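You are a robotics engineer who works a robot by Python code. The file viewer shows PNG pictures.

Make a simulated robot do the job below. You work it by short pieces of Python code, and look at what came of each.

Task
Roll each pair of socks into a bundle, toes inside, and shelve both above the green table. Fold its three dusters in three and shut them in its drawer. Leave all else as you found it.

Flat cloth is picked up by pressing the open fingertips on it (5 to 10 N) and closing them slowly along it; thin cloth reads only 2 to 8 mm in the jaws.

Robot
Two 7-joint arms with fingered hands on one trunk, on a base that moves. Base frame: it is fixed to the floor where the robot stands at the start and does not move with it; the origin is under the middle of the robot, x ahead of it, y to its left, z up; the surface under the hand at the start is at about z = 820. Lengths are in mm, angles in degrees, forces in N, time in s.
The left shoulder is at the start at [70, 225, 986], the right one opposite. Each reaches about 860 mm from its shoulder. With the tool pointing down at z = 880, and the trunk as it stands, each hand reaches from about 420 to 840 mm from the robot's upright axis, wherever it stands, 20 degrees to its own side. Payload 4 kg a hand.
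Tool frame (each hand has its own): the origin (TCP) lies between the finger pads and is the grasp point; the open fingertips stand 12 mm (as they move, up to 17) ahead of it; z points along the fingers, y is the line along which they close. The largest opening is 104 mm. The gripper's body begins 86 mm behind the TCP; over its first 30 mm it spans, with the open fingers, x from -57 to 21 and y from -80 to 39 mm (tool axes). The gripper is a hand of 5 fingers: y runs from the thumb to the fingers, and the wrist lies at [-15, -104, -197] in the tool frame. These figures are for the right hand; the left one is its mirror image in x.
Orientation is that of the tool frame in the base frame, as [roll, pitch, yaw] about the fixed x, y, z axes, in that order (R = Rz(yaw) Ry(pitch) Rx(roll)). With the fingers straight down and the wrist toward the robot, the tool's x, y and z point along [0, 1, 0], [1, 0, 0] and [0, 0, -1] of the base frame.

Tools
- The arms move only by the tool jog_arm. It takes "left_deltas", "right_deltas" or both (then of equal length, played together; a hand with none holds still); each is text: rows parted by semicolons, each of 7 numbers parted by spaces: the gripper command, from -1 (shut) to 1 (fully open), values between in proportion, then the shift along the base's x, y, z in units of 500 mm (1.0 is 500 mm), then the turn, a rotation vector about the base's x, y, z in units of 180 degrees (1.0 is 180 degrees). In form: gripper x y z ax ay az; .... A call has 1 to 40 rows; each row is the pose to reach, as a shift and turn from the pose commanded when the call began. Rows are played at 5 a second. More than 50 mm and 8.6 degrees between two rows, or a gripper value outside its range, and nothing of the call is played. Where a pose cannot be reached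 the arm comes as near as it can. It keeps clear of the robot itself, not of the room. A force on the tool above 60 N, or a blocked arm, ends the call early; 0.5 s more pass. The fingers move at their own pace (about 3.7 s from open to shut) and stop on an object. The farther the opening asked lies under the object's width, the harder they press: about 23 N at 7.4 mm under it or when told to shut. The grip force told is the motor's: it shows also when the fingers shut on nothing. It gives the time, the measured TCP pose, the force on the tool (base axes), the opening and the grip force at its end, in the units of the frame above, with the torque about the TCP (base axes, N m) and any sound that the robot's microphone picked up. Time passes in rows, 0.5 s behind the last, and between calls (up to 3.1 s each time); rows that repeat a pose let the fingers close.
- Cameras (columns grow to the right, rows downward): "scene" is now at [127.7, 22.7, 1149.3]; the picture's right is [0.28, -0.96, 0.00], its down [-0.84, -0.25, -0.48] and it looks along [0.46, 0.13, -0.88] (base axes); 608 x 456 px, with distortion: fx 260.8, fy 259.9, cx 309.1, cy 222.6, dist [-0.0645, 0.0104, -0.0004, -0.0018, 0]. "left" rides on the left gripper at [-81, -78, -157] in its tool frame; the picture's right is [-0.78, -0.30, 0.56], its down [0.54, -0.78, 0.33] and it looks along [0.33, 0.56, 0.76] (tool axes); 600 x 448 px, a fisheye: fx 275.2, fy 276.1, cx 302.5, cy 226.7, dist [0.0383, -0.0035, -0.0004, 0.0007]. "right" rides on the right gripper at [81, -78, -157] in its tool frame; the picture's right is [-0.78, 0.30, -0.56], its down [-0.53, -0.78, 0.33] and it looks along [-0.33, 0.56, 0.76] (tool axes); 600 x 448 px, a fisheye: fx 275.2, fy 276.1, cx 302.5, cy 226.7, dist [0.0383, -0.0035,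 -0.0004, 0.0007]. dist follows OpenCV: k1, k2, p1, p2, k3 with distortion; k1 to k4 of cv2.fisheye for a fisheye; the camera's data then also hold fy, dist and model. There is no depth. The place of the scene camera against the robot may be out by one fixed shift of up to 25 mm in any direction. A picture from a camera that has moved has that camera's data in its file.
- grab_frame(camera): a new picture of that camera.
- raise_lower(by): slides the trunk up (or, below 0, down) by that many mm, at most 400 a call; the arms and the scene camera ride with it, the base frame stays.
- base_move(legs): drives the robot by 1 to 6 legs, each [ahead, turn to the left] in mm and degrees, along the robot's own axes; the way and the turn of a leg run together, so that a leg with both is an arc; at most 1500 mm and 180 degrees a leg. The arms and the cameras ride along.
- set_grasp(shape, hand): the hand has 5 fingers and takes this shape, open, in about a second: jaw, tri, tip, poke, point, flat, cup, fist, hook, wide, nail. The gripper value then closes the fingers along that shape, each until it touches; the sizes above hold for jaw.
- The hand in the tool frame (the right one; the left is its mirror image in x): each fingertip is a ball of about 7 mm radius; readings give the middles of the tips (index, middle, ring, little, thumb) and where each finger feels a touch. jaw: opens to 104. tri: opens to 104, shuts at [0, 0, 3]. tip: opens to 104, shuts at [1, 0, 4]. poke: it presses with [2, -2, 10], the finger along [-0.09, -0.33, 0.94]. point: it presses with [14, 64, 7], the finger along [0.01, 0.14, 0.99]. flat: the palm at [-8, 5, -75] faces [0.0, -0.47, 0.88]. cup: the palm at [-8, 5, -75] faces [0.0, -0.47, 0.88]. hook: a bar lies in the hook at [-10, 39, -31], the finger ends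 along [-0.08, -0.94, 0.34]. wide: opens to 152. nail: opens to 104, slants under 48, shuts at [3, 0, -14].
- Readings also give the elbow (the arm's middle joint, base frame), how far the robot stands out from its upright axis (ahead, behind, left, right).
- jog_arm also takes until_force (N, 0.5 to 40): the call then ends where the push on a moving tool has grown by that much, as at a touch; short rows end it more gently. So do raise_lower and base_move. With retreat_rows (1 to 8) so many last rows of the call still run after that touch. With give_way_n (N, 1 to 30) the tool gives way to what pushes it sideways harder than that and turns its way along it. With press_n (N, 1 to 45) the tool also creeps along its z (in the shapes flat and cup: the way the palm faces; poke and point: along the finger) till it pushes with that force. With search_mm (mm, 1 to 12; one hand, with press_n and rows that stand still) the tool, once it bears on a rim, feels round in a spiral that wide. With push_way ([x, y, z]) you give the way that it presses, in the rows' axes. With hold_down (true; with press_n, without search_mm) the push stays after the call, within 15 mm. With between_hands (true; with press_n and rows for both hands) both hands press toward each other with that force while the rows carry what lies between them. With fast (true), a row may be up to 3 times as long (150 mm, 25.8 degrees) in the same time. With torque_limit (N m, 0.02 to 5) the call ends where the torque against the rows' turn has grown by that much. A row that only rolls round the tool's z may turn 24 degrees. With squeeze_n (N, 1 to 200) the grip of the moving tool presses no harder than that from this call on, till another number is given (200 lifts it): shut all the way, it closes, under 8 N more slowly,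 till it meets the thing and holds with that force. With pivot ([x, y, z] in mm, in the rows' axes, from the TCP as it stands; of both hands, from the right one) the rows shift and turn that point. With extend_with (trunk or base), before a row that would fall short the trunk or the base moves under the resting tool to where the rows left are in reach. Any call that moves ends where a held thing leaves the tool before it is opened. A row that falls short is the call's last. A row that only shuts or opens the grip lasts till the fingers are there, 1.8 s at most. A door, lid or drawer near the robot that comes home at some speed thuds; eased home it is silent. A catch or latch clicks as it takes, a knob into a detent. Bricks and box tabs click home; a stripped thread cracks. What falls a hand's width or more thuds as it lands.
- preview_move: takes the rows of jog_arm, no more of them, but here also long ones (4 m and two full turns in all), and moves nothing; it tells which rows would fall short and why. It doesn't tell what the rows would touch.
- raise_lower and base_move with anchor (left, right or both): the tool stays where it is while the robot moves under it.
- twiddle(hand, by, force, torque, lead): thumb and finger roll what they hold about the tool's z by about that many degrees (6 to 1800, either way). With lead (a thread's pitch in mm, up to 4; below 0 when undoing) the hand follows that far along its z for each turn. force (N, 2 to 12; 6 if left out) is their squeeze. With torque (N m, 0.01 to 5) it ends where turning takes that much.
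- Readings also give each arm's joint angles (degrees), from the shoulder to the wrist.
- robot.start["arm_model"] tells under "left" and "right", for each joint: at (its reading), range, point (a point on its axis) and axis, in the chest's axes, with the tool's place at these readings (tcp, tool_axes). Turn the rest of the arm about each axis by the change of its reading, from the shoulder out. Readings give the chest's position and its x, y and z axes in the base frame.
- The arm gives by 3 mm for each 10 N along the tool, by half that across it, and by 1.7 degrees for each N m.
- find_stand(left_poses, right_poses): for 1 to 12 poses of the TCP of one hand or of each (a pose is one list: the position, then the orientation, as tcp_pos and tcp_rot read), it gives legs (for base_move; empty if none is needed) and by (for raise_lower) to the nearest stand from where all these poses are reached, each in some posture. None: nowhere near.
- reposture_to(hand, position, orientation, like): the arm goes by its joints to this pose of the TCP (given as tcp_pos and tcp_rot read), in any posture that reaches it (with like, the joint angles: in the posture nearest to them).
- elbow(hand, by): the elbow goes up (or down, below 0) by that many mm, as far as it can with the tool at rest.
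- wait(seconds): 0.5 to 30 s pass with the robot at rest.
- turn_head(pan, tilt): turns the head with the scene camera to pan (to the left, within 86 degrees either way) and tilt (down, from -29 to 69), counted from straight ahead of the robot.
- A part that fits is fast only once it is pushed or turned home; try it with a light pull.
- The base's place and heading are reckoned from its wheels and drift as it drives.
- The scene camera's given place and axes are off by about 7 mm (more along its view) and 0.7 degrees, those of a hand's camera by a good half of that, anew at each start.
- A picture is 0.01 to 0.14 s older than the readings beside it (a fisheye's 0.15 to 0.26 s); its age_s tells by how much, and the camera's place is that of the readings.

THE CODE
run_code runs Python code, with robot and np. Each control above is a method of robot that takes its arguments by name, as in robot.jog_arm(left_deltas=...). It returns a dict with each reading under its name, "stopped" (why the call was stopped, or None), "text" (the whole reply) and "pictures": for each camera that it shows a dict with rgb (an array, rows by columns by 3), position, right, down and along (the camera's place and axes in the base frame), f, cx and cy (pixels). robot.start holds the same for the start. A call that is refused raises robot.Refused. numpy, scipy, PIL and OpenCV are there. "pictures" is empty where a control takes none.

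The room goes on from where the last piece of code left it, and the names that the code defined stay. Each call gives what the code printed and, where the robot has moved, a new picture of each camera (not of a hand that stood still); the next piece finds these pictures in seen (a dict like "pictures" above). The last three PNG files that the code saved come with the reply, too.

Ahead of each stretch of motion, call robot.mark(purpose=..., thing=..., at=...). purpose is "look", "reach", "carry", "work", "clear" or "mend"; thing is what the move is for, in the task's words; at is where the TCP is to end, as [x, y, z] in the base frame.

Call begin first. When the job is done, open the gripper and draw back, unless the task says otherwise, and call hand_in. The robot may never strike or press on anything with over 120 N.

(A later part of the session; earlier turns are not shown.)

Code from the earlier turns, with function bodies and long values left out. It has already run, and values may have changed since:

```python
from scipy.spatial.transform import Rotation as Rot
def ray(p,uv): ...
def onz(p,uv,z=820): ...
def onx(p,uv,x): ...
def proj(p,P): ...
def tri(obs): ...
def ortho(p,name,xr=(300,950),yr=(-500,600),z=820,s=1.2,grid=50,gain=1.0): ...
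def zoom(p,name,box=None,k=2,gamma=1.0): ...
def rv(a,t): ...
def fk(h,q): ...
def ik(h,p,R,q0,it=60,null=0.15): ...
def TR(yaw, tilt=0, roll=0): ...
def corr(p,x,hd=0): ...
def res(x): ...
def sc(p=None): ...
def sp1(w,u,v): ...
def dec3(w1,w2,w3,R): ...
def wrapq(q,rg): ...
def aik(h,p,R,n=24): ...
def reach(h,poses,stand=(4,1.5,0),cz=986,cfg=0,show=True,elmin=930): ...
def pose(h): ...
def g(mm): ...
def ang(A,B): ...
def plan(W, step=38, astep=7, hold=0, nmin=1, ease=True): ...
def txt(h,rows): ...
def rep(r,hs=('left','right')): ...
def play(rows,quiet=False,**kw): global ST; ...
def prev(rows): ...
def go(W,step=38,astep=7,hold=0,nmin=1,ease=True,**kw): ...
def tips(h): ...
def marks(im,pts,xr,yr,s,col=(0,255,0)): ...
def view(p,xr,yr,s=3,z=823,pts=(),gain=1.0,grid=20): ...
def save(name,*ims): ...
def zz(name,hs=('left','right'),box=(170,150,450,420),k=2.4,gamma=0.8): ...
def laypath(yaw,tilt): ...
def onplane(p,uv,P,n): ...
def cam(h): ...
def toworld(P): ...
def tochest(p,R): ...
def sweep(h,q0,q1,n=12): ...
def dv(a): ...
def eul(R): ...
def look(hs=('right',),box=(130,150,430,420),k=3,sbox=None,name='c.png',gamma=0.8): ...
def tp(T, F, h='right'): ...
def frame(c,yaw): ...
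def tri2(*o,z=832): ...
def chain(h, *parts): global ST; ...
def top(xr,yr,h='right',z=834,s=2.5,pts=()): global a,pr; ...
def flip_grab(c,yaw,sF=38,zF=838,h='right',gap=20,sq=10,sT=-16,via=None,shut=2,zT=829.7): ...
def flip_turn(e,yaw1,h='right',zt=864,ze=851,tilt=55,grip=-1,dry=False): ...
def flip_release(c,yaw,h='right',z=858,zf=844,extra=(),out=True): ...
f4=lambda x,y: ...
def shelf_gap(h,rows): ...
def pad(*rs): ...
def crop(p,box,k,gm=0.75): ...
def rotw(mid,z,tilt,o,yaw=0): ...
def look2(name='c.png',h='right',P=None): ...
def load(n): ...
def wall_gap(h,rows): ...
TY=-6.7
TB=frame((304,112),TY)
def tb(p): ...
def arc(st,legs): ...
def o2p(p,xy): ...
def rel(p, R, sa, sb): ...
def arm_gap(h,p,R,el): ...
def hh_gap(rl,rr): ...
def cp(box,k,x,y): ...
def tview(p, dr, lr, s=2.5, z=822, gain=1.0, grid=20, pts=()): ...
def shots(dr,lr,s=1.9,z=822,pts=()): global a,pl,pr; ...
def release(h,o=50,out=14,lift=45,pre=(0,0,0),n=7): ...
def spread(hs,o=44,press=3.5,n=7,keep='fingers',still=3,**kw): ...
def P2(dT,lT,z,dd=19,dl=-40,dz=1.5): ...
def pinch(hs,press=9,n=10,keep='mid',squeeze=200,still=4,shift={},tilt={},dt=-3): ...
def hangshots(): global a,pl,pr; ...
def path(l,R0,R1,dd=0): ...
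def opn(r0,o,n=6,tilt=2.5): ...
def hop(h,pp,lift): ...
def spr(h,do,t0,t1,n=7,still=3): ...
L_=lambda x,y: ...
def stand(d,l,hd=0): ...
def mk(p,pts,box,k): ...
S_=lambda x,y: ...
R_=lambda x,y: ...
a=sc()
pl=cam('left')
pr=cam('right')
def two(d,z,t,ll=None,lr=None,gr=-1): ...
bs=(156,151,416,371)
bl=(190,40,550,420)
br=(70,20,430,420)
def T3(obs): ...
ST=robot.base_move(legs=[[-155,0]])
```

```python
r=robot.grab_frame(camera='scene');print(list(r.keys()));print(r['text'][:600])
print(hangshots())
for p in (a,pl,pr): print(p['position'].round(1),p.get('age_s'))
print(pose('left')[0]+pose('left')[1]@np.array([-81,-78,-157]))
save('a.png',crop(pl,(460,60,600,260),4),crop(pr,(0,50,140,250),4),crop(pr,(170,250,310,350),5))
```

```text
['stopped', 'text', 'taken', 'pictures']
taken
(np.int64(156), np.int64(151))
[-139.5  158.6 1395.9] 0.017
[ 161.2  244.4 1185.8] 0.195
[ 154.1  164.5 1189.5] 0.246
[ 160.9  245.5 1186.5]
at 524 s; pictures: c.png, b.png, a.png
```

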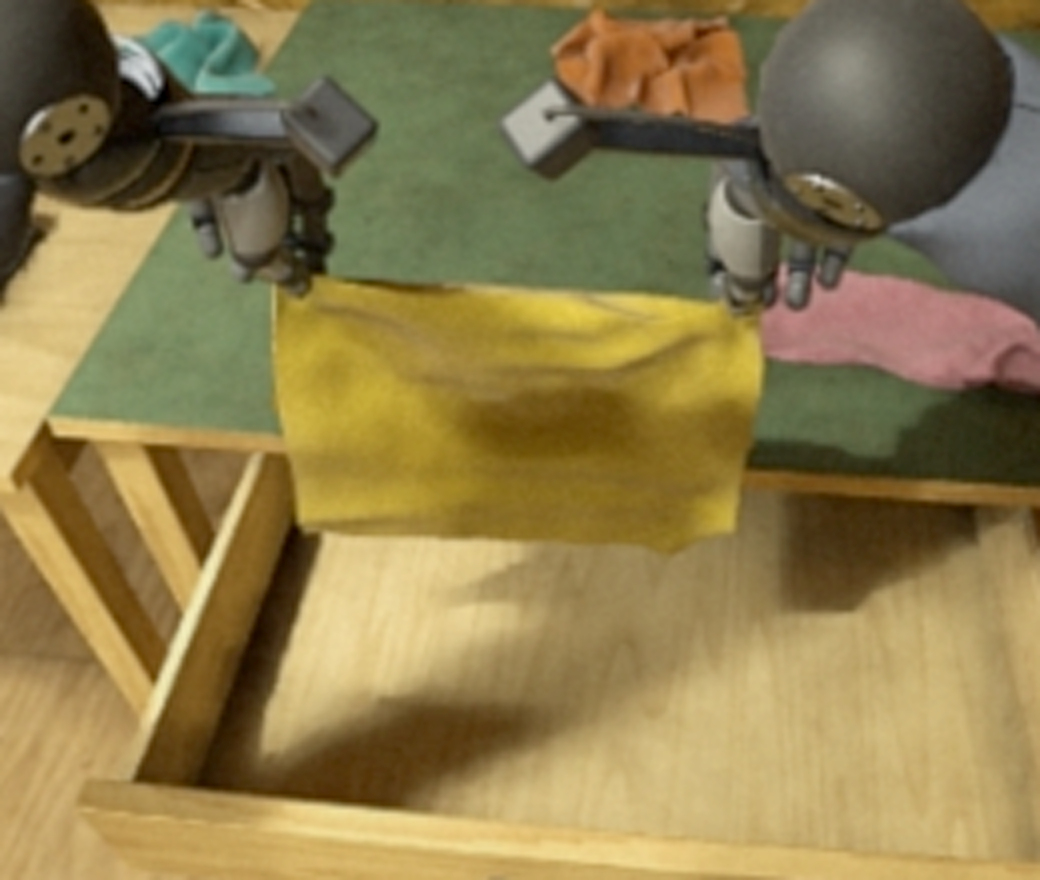

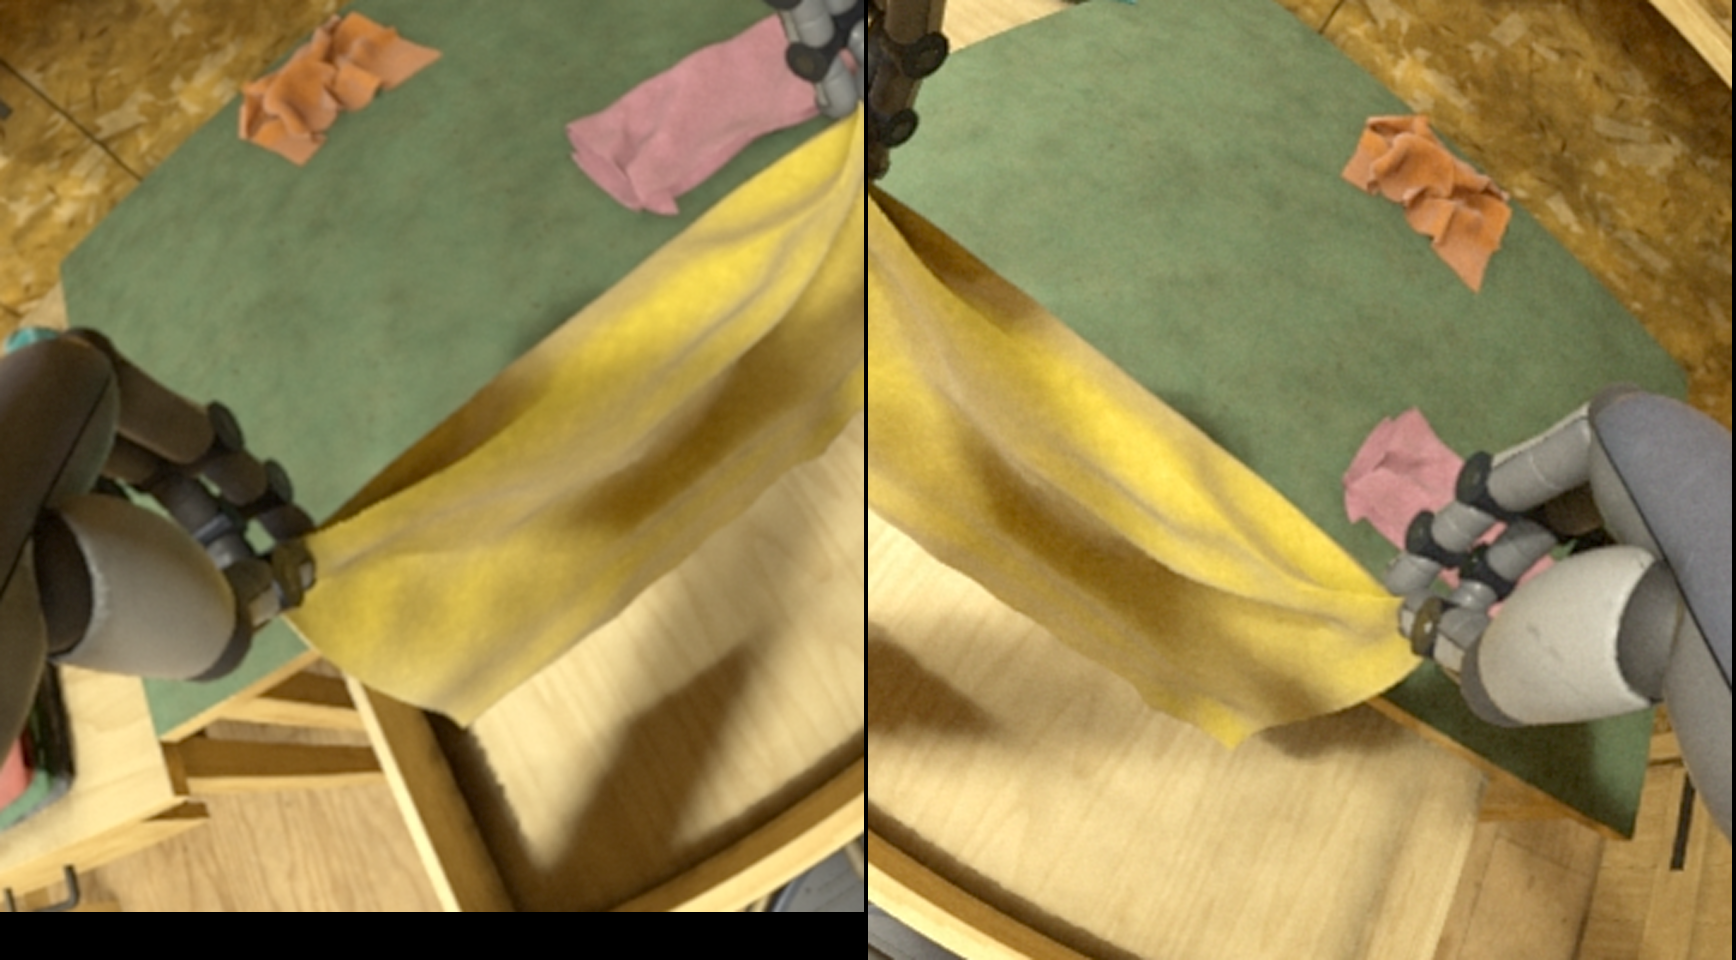

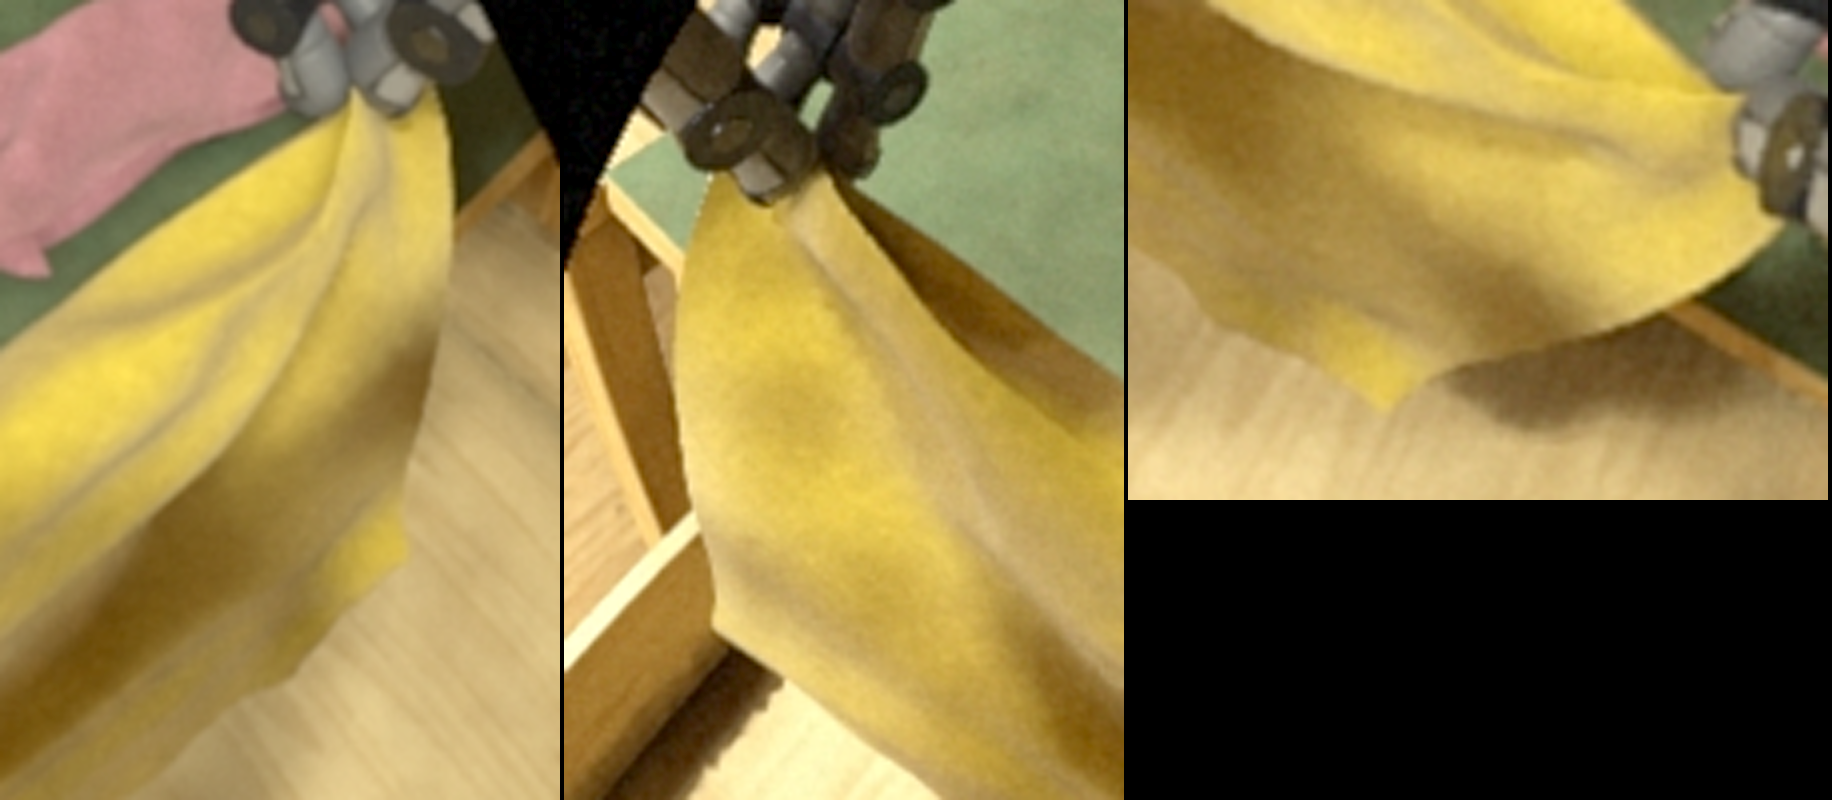

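```python
T3([(a,cp(bs,4,302,527)),(pl,cp(bl,2.4,468,728))]);T3([(a,cp(bs,4,302,527)),(pr,(37.4,206.4))]);T3([(pl,cp(bl,2.4,468,728)),(pr,(37.4,206.4))])
T3([(a,cp(bs,4,735,532)),(pr,cp(br,2.4,1235-868,748))]);T3([(a,cp(bs,4,735,532)),(pl,(561.6,200))]);T3([(pr,cp(br,2.4,1235-868,748)),(pl,(561.6,200))])
T3([(a,cp(bs,4,672,553)),(pr,cp(br,2.4,1145-868,700))])
# drawer front inner top edge and the table edge
for uv in ((300,806),(700,838)): print('front inner',tb(onz(a,cp(bs,4,*uv),793)[0]))
for uv in ((150,424),(900,478)): print('table edge',tb(onz(a,cp(bs,4,*uv),820.5)[0]))
LL,LR=190,-41
def path(K,**kw): return plan({h:[k[h] for k in K] for h in ('left','right')},**kw)
W=path([two(-52,945,-3),two(-78,897,-2),two(-120,886,-1),two(-160,858,0),two(-192,828,0)],step=16)
print(hh_gap(W['left'],W['right']));r=prev(W)
```

```text
[-103.4  207.2] 869 [1.2, 1.2]
[-96.  211.2] 859 [1.2, 1.2]
[-99.4 210.4] 862 [3.1, 3.1]
[-87.9 -52.6] 876 [0.9, 0.9]
[-91.2 -50.6] 878 [1.3, 1.3]
[-87.5 -56.1] 866 [2.0, 2.0]
[-81.1 -12.8] 836 [3.5, 3.5]
front inner [-236.9  182.9]
front inner [-234.   -40.6]
table edge [  3.2 360.7]
table edge [   3.1 -170.1]
28
20 rows: every row is in reach
left fingertips at the last pose, as now bent (base frame): [[148.0, 314.0, 822.0], [146.0, 332.0, 824.0], [146.0, 349.0, 827.0], [150.0, 363.0, 839.0], [136.0, 319.0, 827.0]]
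right fingertips at the last pose, as now bent (base frame): [[121.0, 102.0, 823.0], [117.0, 81.0, 823.0], [111.0, 65.0, 827.0], [114.0, 51.0, 839.0], [111.0, 95.0, 827.0]]
at 524 s; pictures: scene
```

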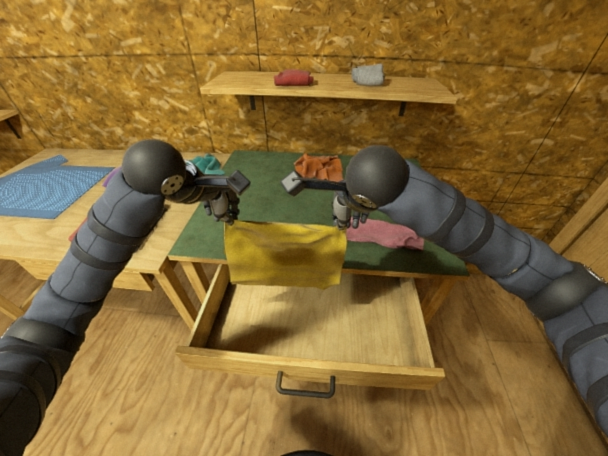

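```python
W=path([two(-46,928,-3),two(-58,891,-2),two(-92,866,-1),two(-128,857,0),two(-162,831,0),two(-190,809,0)],step=15)
print(hh_gap(W['left'],W['right']));r=prev(W)
if 'every row' in r['text']:
    robot.mark(purpose='work',thing='yellow duster',at=W['left'][-1][0].tolist())
    r=play(W)
    print(tb(pose('left')[0]),tb(pose('right')[0]),ST['robot x, y, heading'],ST['chest position'])
    shots((-260,20),(-100,280),1.6,702)
```

```text
28
23 rows: every row is in reach
left fingertips at the last pose, as now bent (base frame): [[150.0, 313.0, 803.0], [148.0, 332.0, 805.0], [148.0, 348.0, 808.0], [152.0, 363.0, 820.0], [138.0, 319.0, 808.0]]
right fingertips at the last pose, as now bent (base frame): [[123.0, 102.0, 804.0], [119.0, 81.0, 804.0], [113.0, 65.0, 808.0], [116.0, 51.0, 820.0], [113.0, 95.0, 808.0]]
t 529.1 stopped: None
  left [138.9, 323.2, 808.5] [180.0, -0.1, 79.1] F [0.5, 0.8, -0.8] open 2.3 gf 22.5 q [  3.  45. -30. 128.  15. -74.  44.]
  right [112.1, 93.2, 808.6] [180.0, -0.1, 87.3] F [0.8, -0.5, 1.3] open 1.9 gf 22.9 q [ 43.  25. -81. 117.  10. -91.  79.]
  > left joints allow a turn about the tool's z of: [240.0, -80.0]
  > right joints allow a turn about the tool's z of: [30.0, -250.0]
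[-188.6  190.5] [-188.4  -41.1] [-301.2, 160.0, -6.7] [-306.1, 161.4, 1201.4]
at 529 s; pictures: scene, right, left, a.png, b.png, c.png
```

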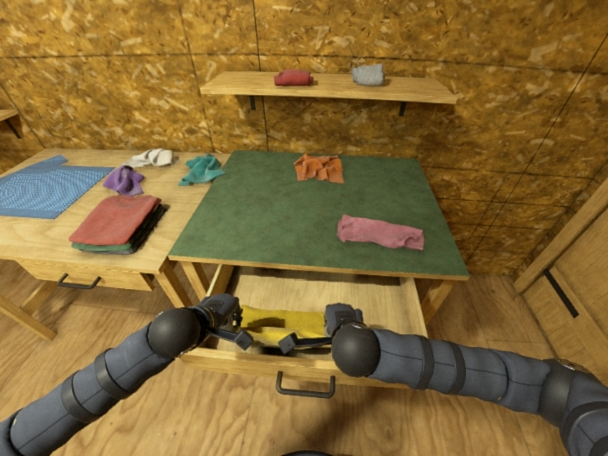

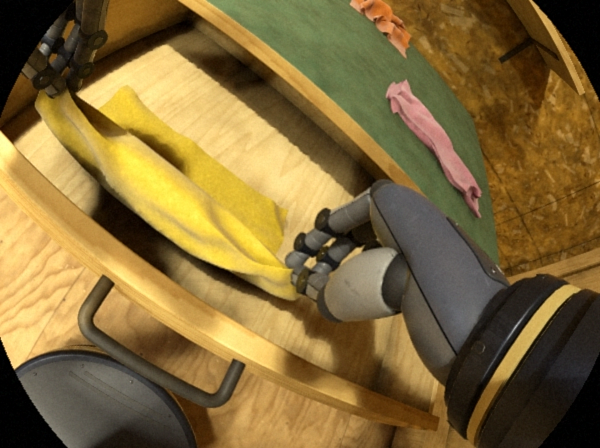

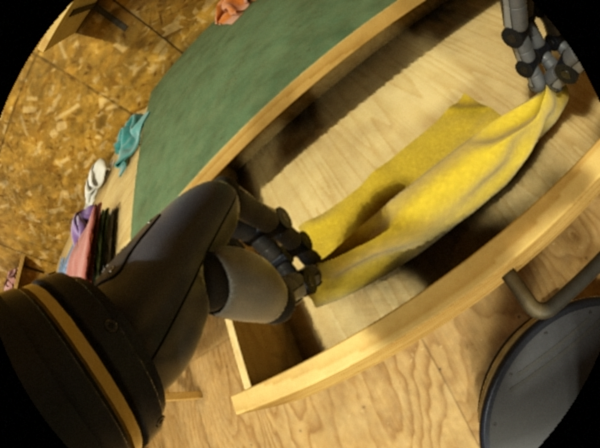

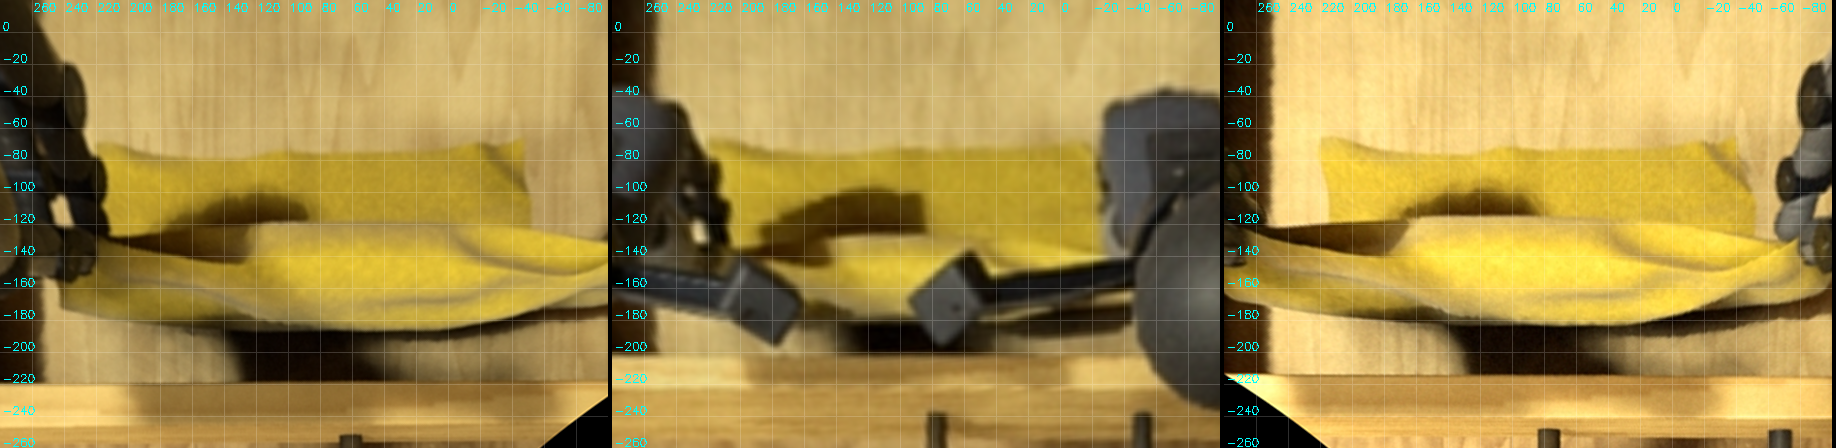

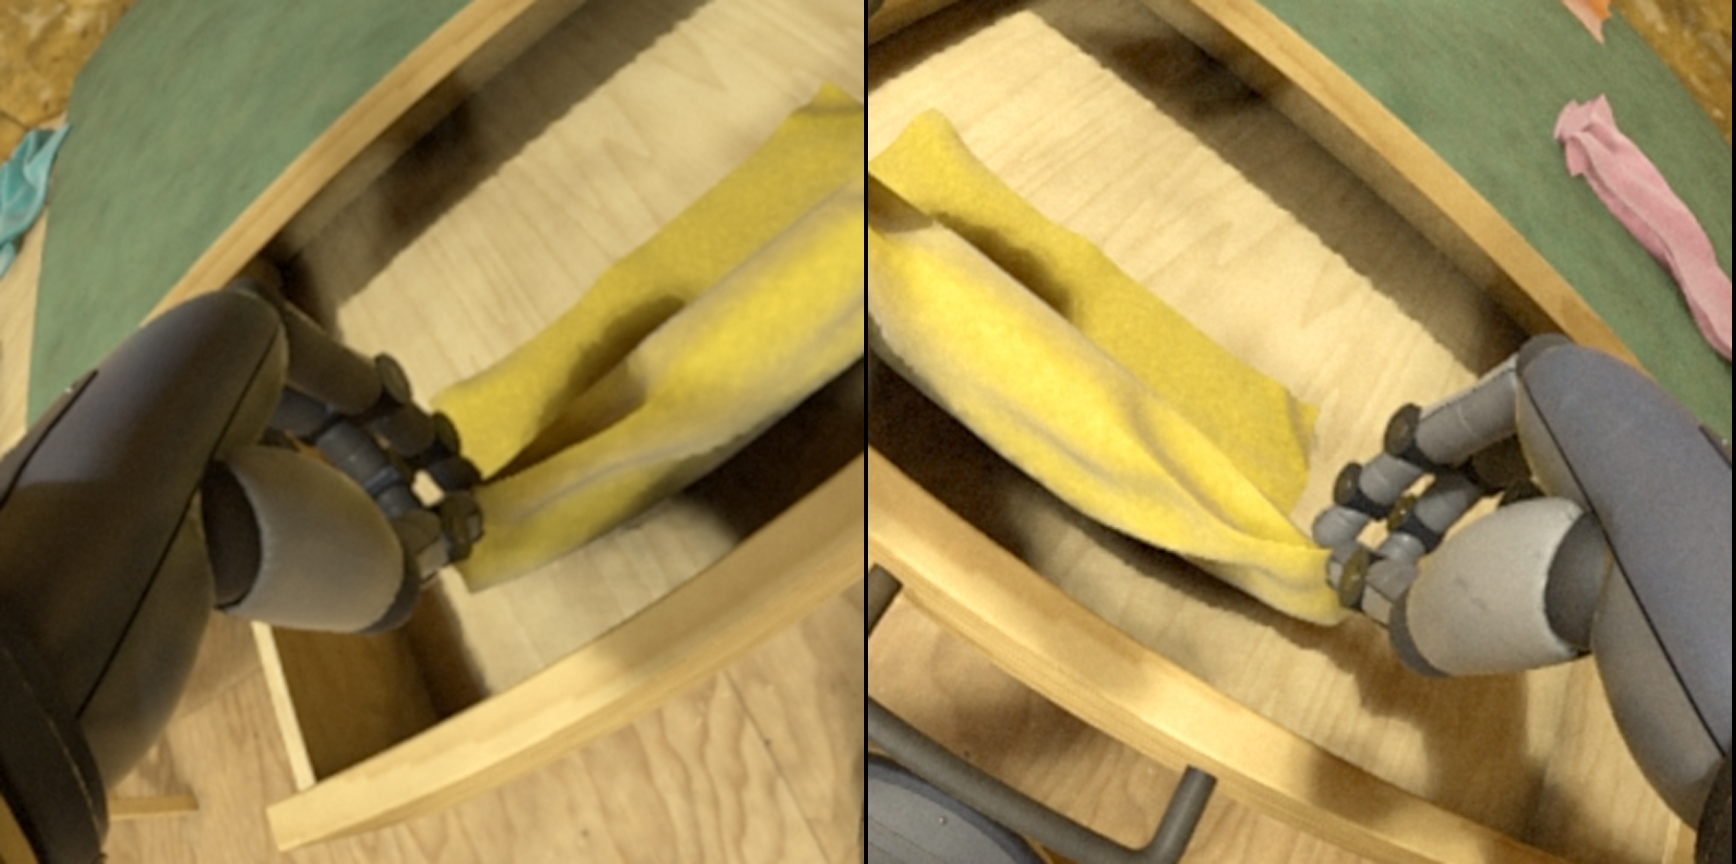

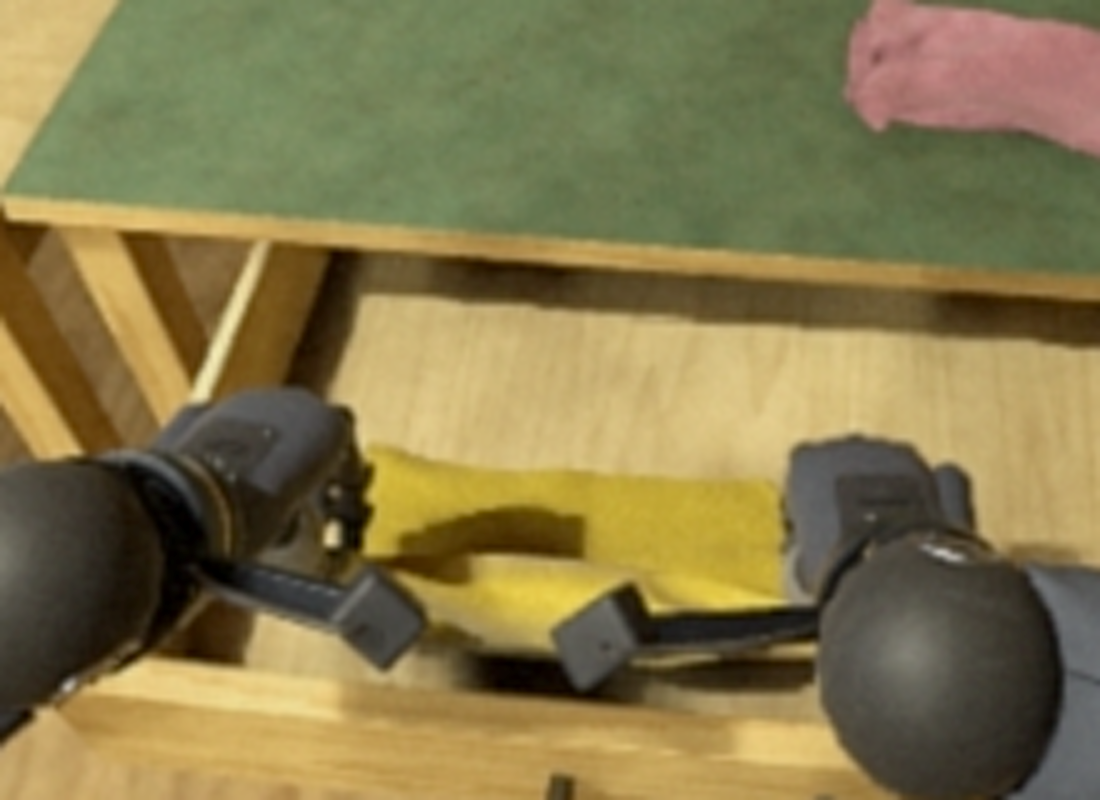

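```python
W=path([two(-202,812,0),two(-195,799,0),two(-177,780,2),two(-142,747,7),two(-110,723,11)],step=11)
print(hh_gap(W['left'],W['right']));r=prev(W)
if 'every row' in r['text']:
    robot.mark(purpose='work',thing='yellow duster',at=W['left'][-1][0].tolist())
    r=play(W)
    print(tb(pose('left')[0]),tb(pose('right')[0]),ST['robot x, y, heading'],ST['chest position'])
    shots((-260,20),(-100,280),1.6,708)
```

```text
24
15 rows: every row is in reach
left fingertips at the last pose, as now bent (base frame): [[227.0, 304.0, 716.0], [225.0, 323.0, 719.0], [225.0, 339.0, 722.0], [232.0, 353.0, 733.0], [216.0, 309.0, 723.0]]
right fingertips at the last pose, as now bent (base frame): [[200.0, 93.0, 717.0], [196.0, 72.0, 717.0], [191.0, 56.0, 722.0], [196.0, 42.0, 734.0], [191.0, 86.0, 723.0]]
t 532.5 stopped: None
  left [216.9, 312.6, 723.4] [-169.1, 0.2, 79.4] F [0.6, 1.1, -0.4] open 2.3 gf 22.9 q [ 18.  34. -36.  97.  24. -70.  33.]
  right [190.0, 84.7, 723.3] [-169.1, 0.1, 87.2] F [-1.6, 1.2, -0.4] open 1.9 gf 23.1 q [ 45.  19. -78.  87.  24. -73.  67.]
  > left joints allow a turn about the tool's z of: [140.0, -110.0]
  > right joints allow a turn about the tool's z of: [90.0, -120.0]
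[-109.9  189.1] [-110.   -40.4] [-301.2, 160.0, -6.7] [-305.9, 161.5, 1201.4]
at 533 s; pictures: scene, right, left, a.png, b.png, c.png
```

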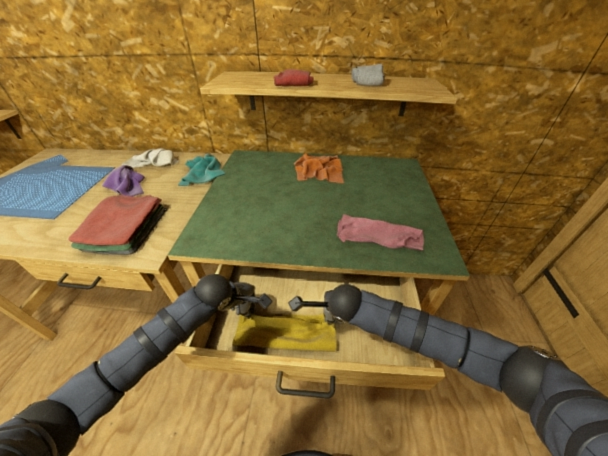

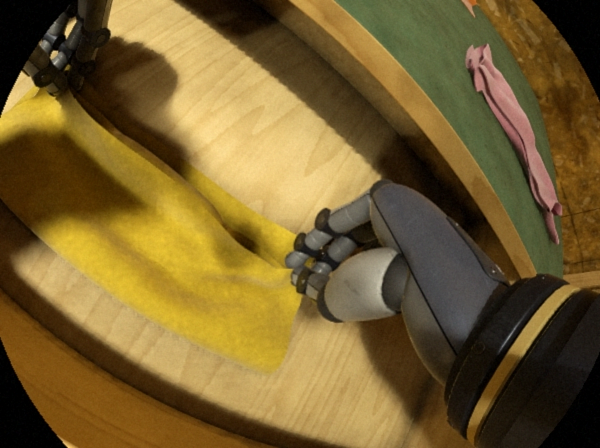

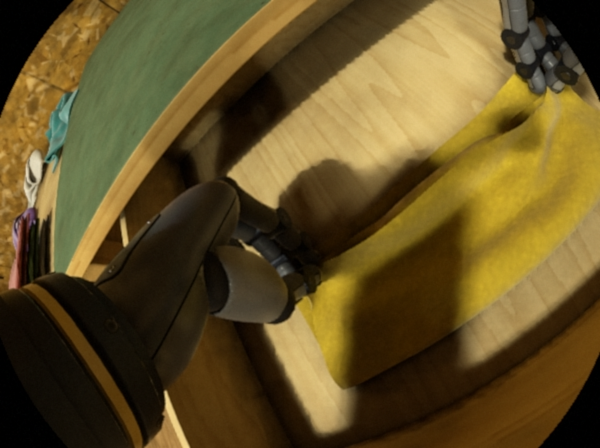

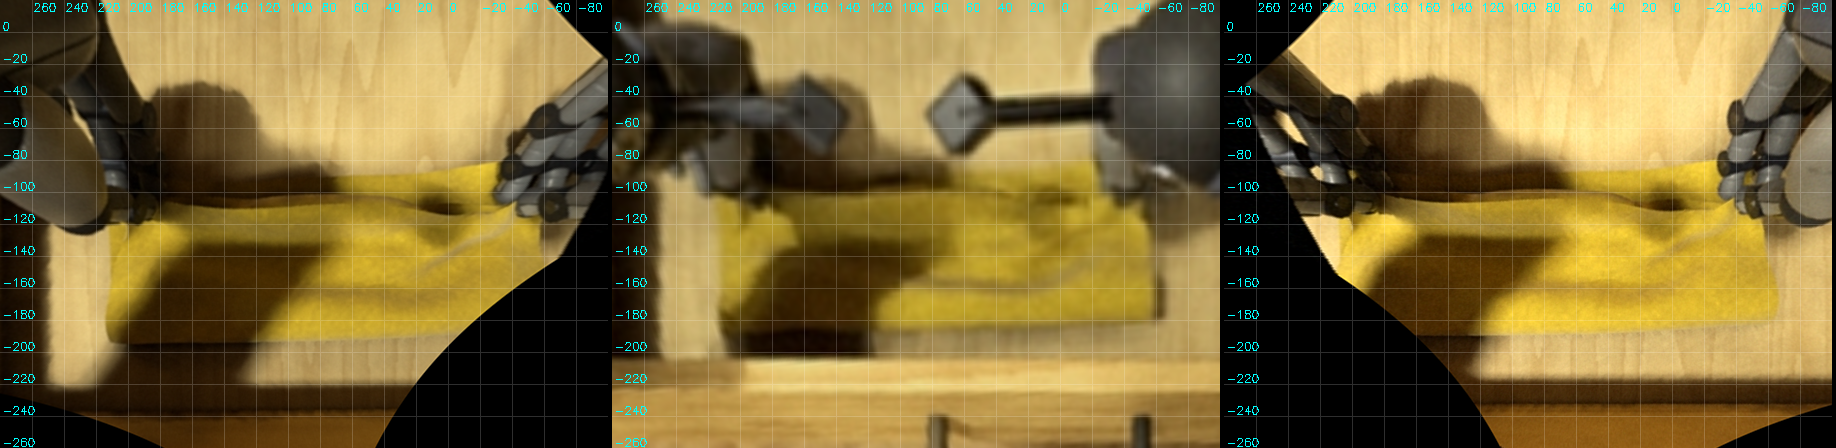

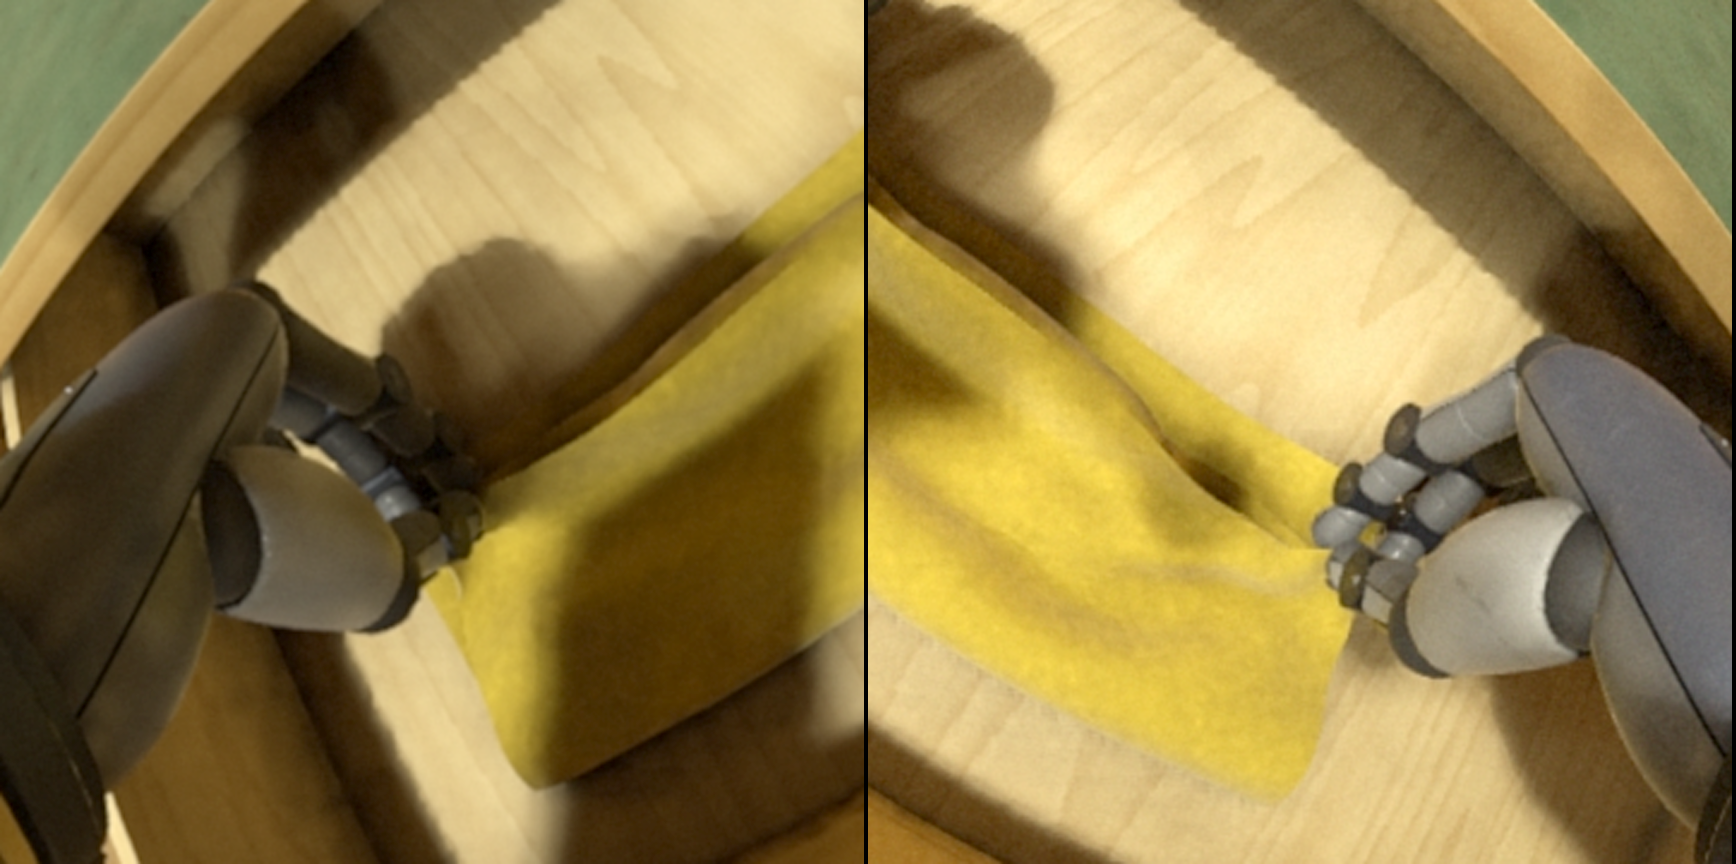

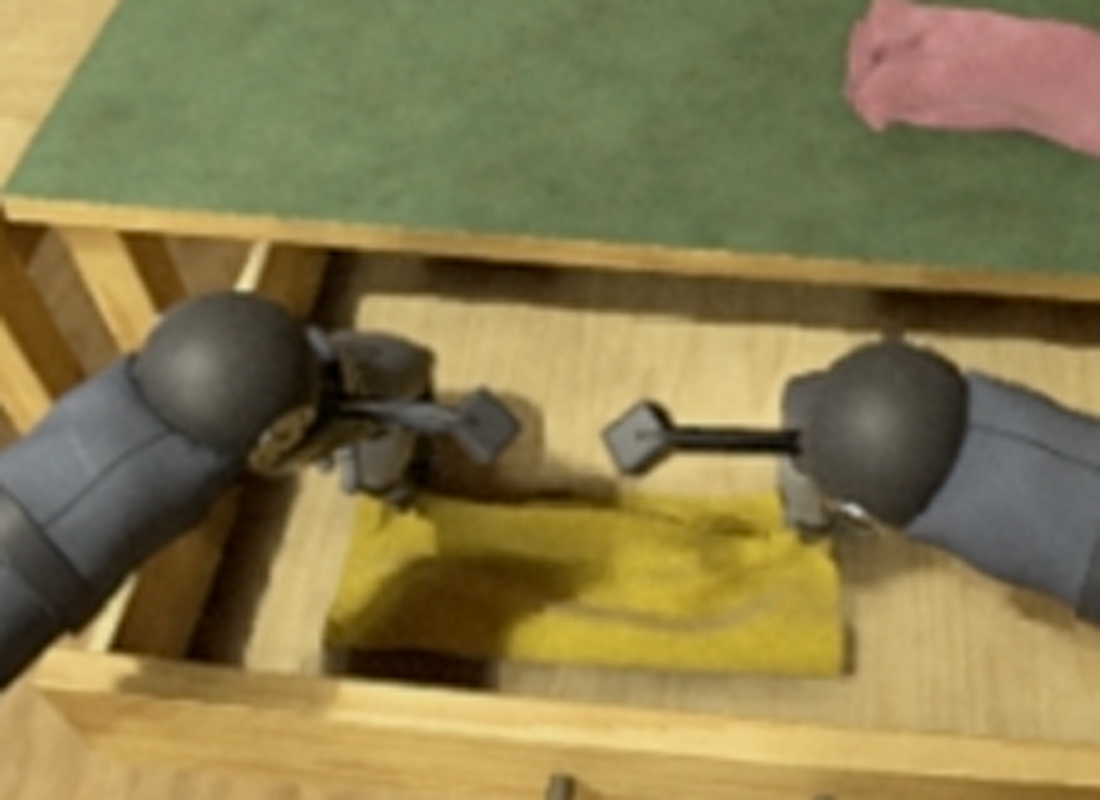

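```python
rows={}
for h,d,l,y in (('left',-99,190,TY-4),('right',-93,-41,TY+4)):
    rows[h]=chain(h,([(TB(d,719,l),TR(y,10),-1)],dict(nmin=3,ease=False)),
                    ([(TB(d+16,722,l),TR(y,5),g(32))],dict(nmin=7,ease=False)),
                    ([(TB(d+21,735,l),TR(y,2),g(34)),(TB(d+12,790,l),TR(y,0),g(40))],dict(step=14)))
rows['left'],rows['right']=pad(rows['left'],rows['right'])
print(hh_gap(rows['left'],rows['right']))
robot.mark(purpose='clear',thing='yellow duster',at=rows['left'][-1][0].tolist())
r=play(rows)
print(tb(pose('left')[0]),tb(pose('right')[0]))
shots((-260,100),(-100,300),1.5,706)
```

```text
23
t 536.5 stopped: None
  left [239.9, 311.9, 789.4] [180.0, -0.3, 79.3] F [1.4, 2.2, -0.5] open 39.1 gf 0.1 q [ 18.  36. -33. 107.  19. -69.  35.]
  right [218.7, 80.2, 789.3] [-179.8, -0.1, 87.3] F [0.1, 0.3, -2.3] open 39.5 gf 0.1 q [ 49.  22. -77.  96.  18. -76.  71.]
  > left joints allow a turn about the tool's z of: [200.0, -100.0]
  > right joints allow a turn about the tool's z of: [70.0, -170.0]
[-87.  191.1] [-81.  -41.5]
at 537 s; pictures: scene, right, left, a.png, b.png, c.png
```

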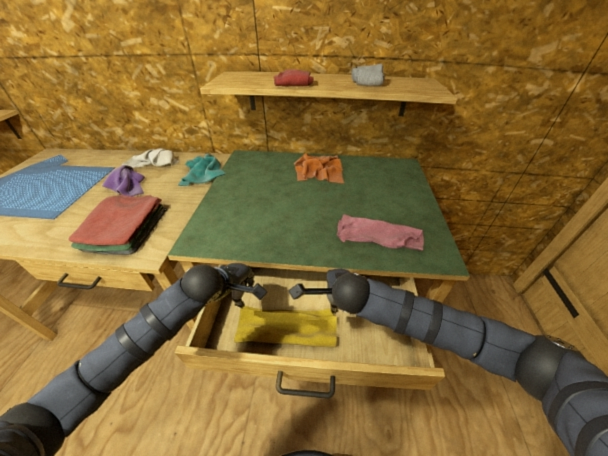

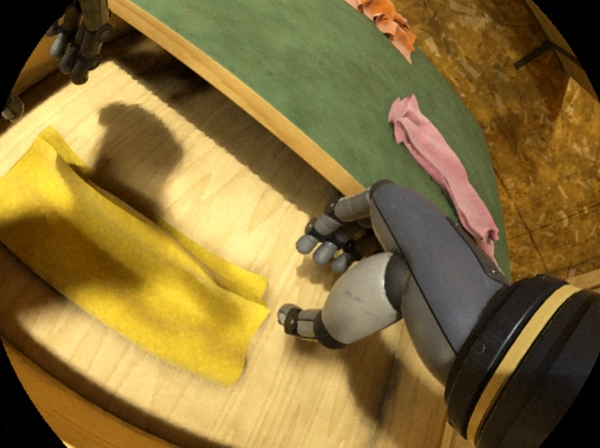

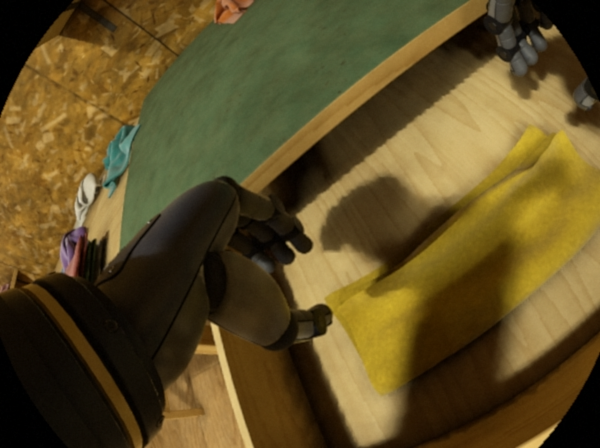

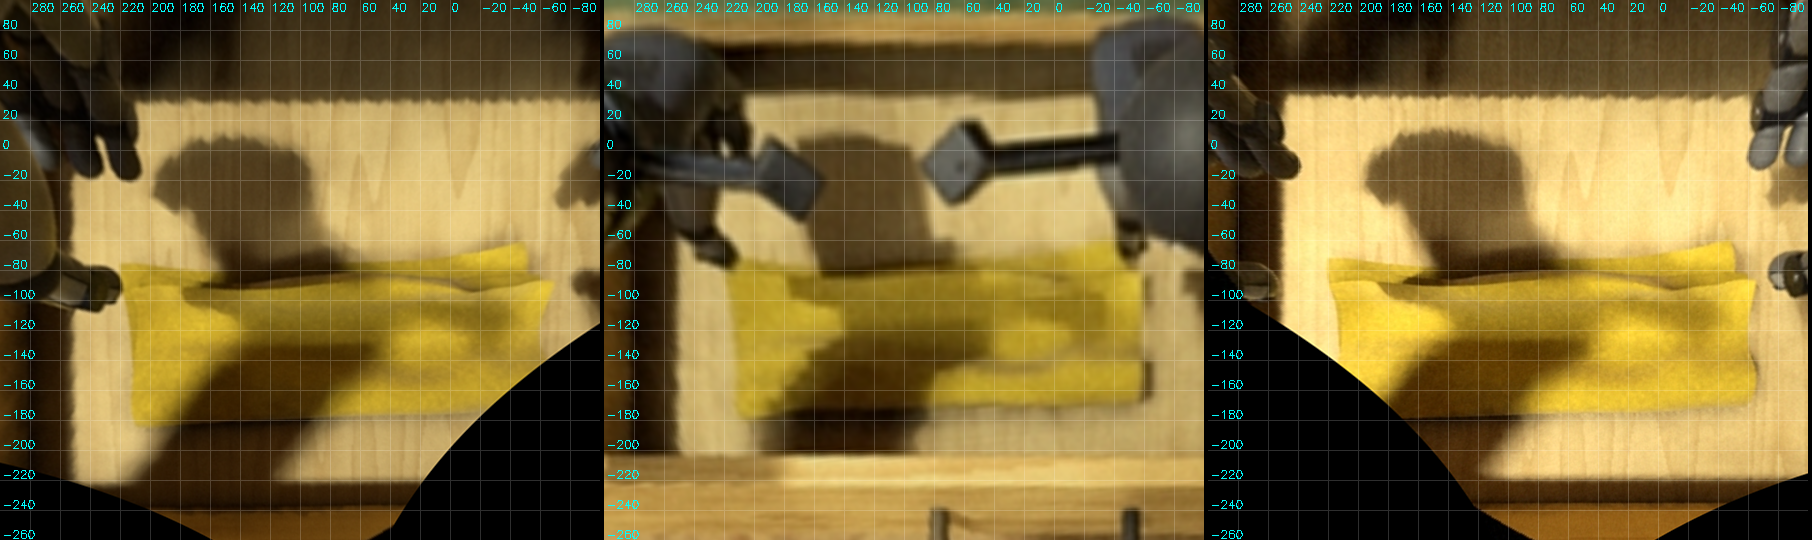

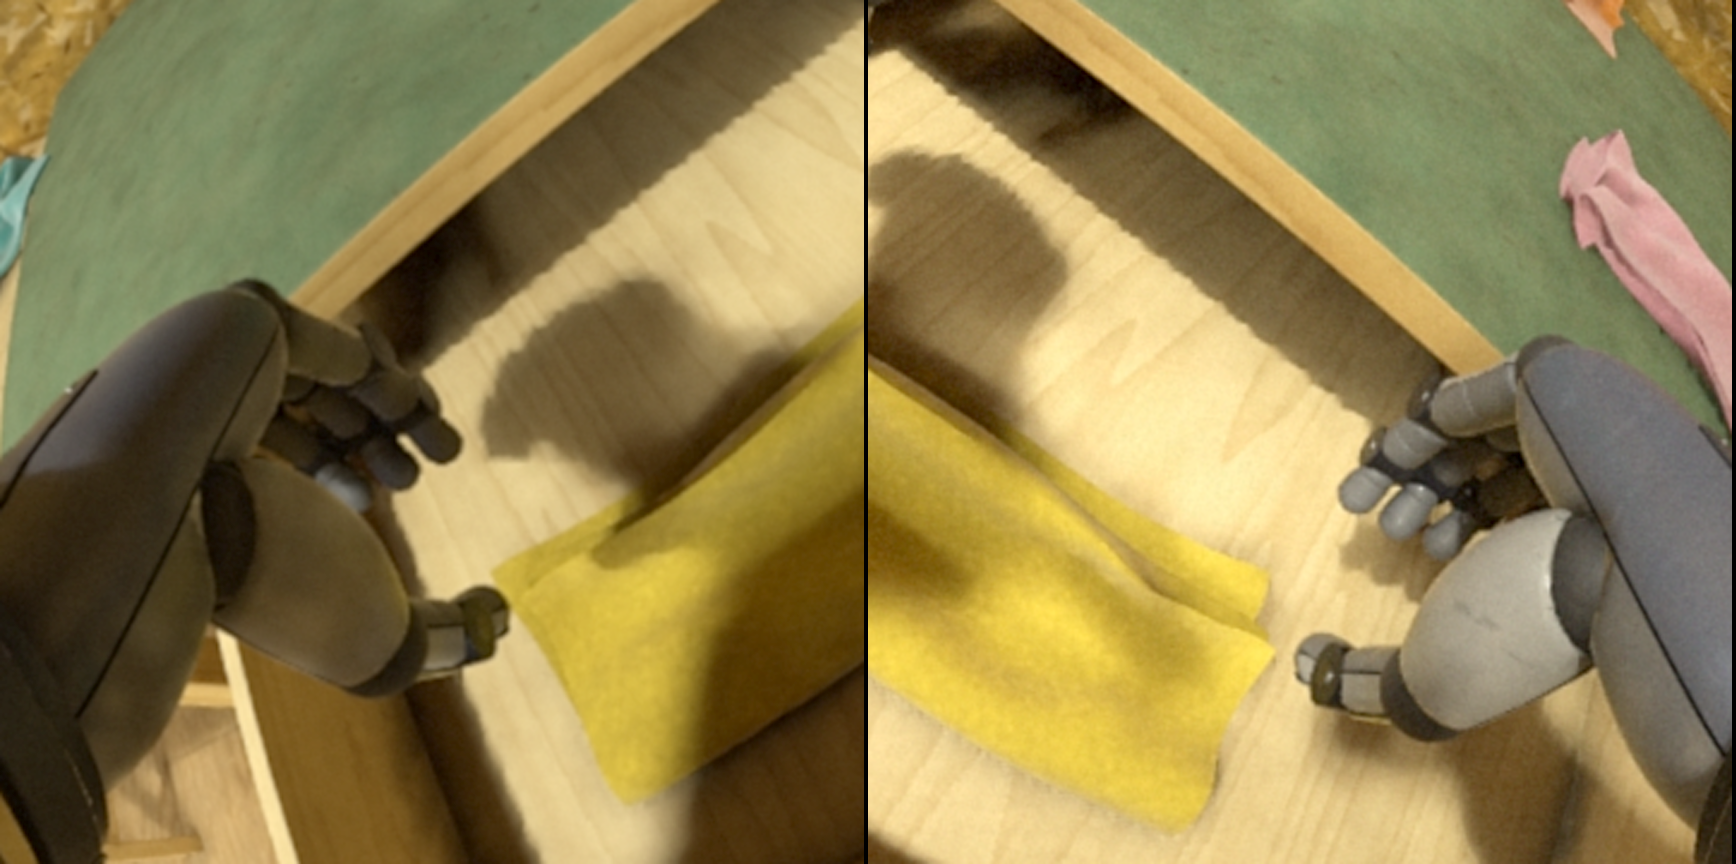

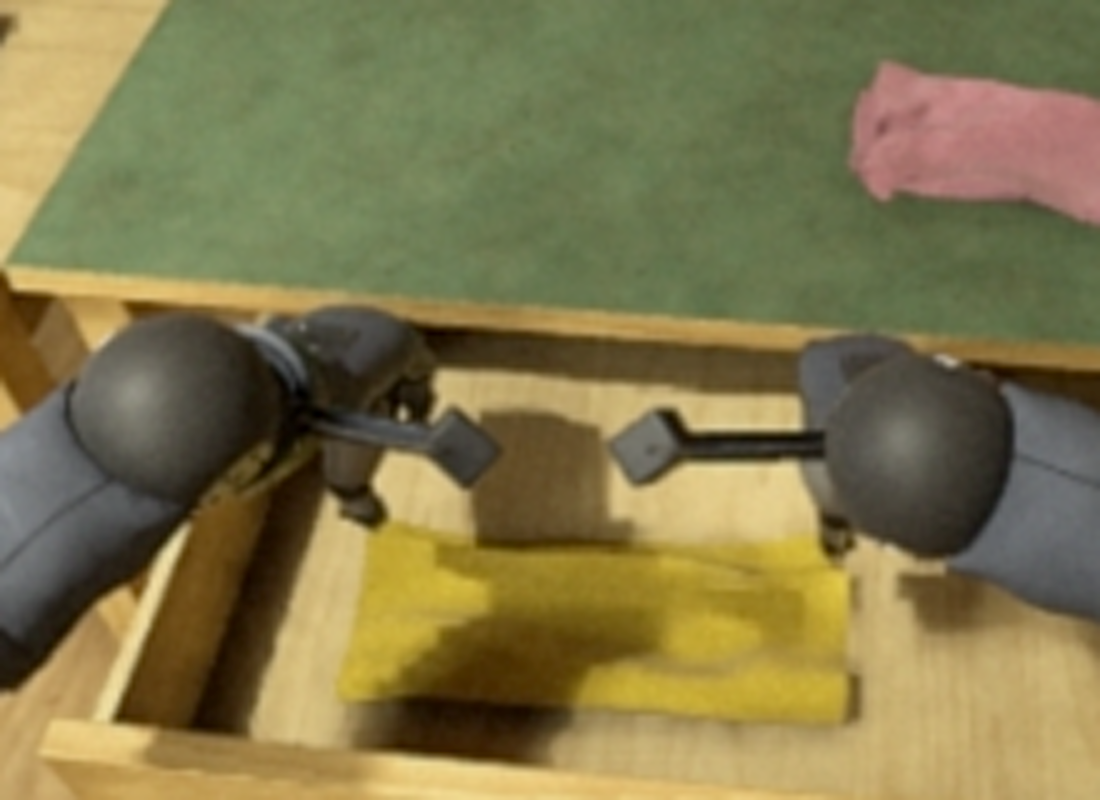

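```python
def camat(h,p,e,like):
    R=Rot.from_euler('xyz',e,degrees=True).as_matrix();p0,R0=pose(h);q=dict(like);M=R@R0.T
    q['position']=np.array(p)+M@(like['position']-p0)
    for k in ('right','down','along'): q[k]=M@like[k]
    return q
ql=camat('left',(216.9,312.6,723.4),(-169.1,0.2,79.4),pl);qr=camat('right',(190.0,84.7,723.3),(-169.1,0.1,87.2),pr)
b1=(120,60,480,420);b2=(100,40,460,400)
for uv in ((148,240),(300,130),(430,45)): print('left',tb(onz(ql,cp(b1,2.4,*uv),700)[0]))
for uv in ((1560-868,190),(1700-868,350),(1400-868,45)): print('right',tb(onz(qr,cp(b2,2.4,*uv),700)[0]))
save('a.png',crop(pr,(0,100,300,400),3.5,0.9))
save('b.png',crop(pl,(300,100,600,410),3.5,0.7))
save('c.png',tview(a,(380,680),(-130,170),3,825))
```

```text
left [120.2 281. ]
left [ 88.1 173.2]
left [ 69.4 102.7]
right [122.8 -59.3]
right [ 125.5 -189.4]
right [115.8  49.2]
at 537 s; pictures: a.png, b.png, c.png
```

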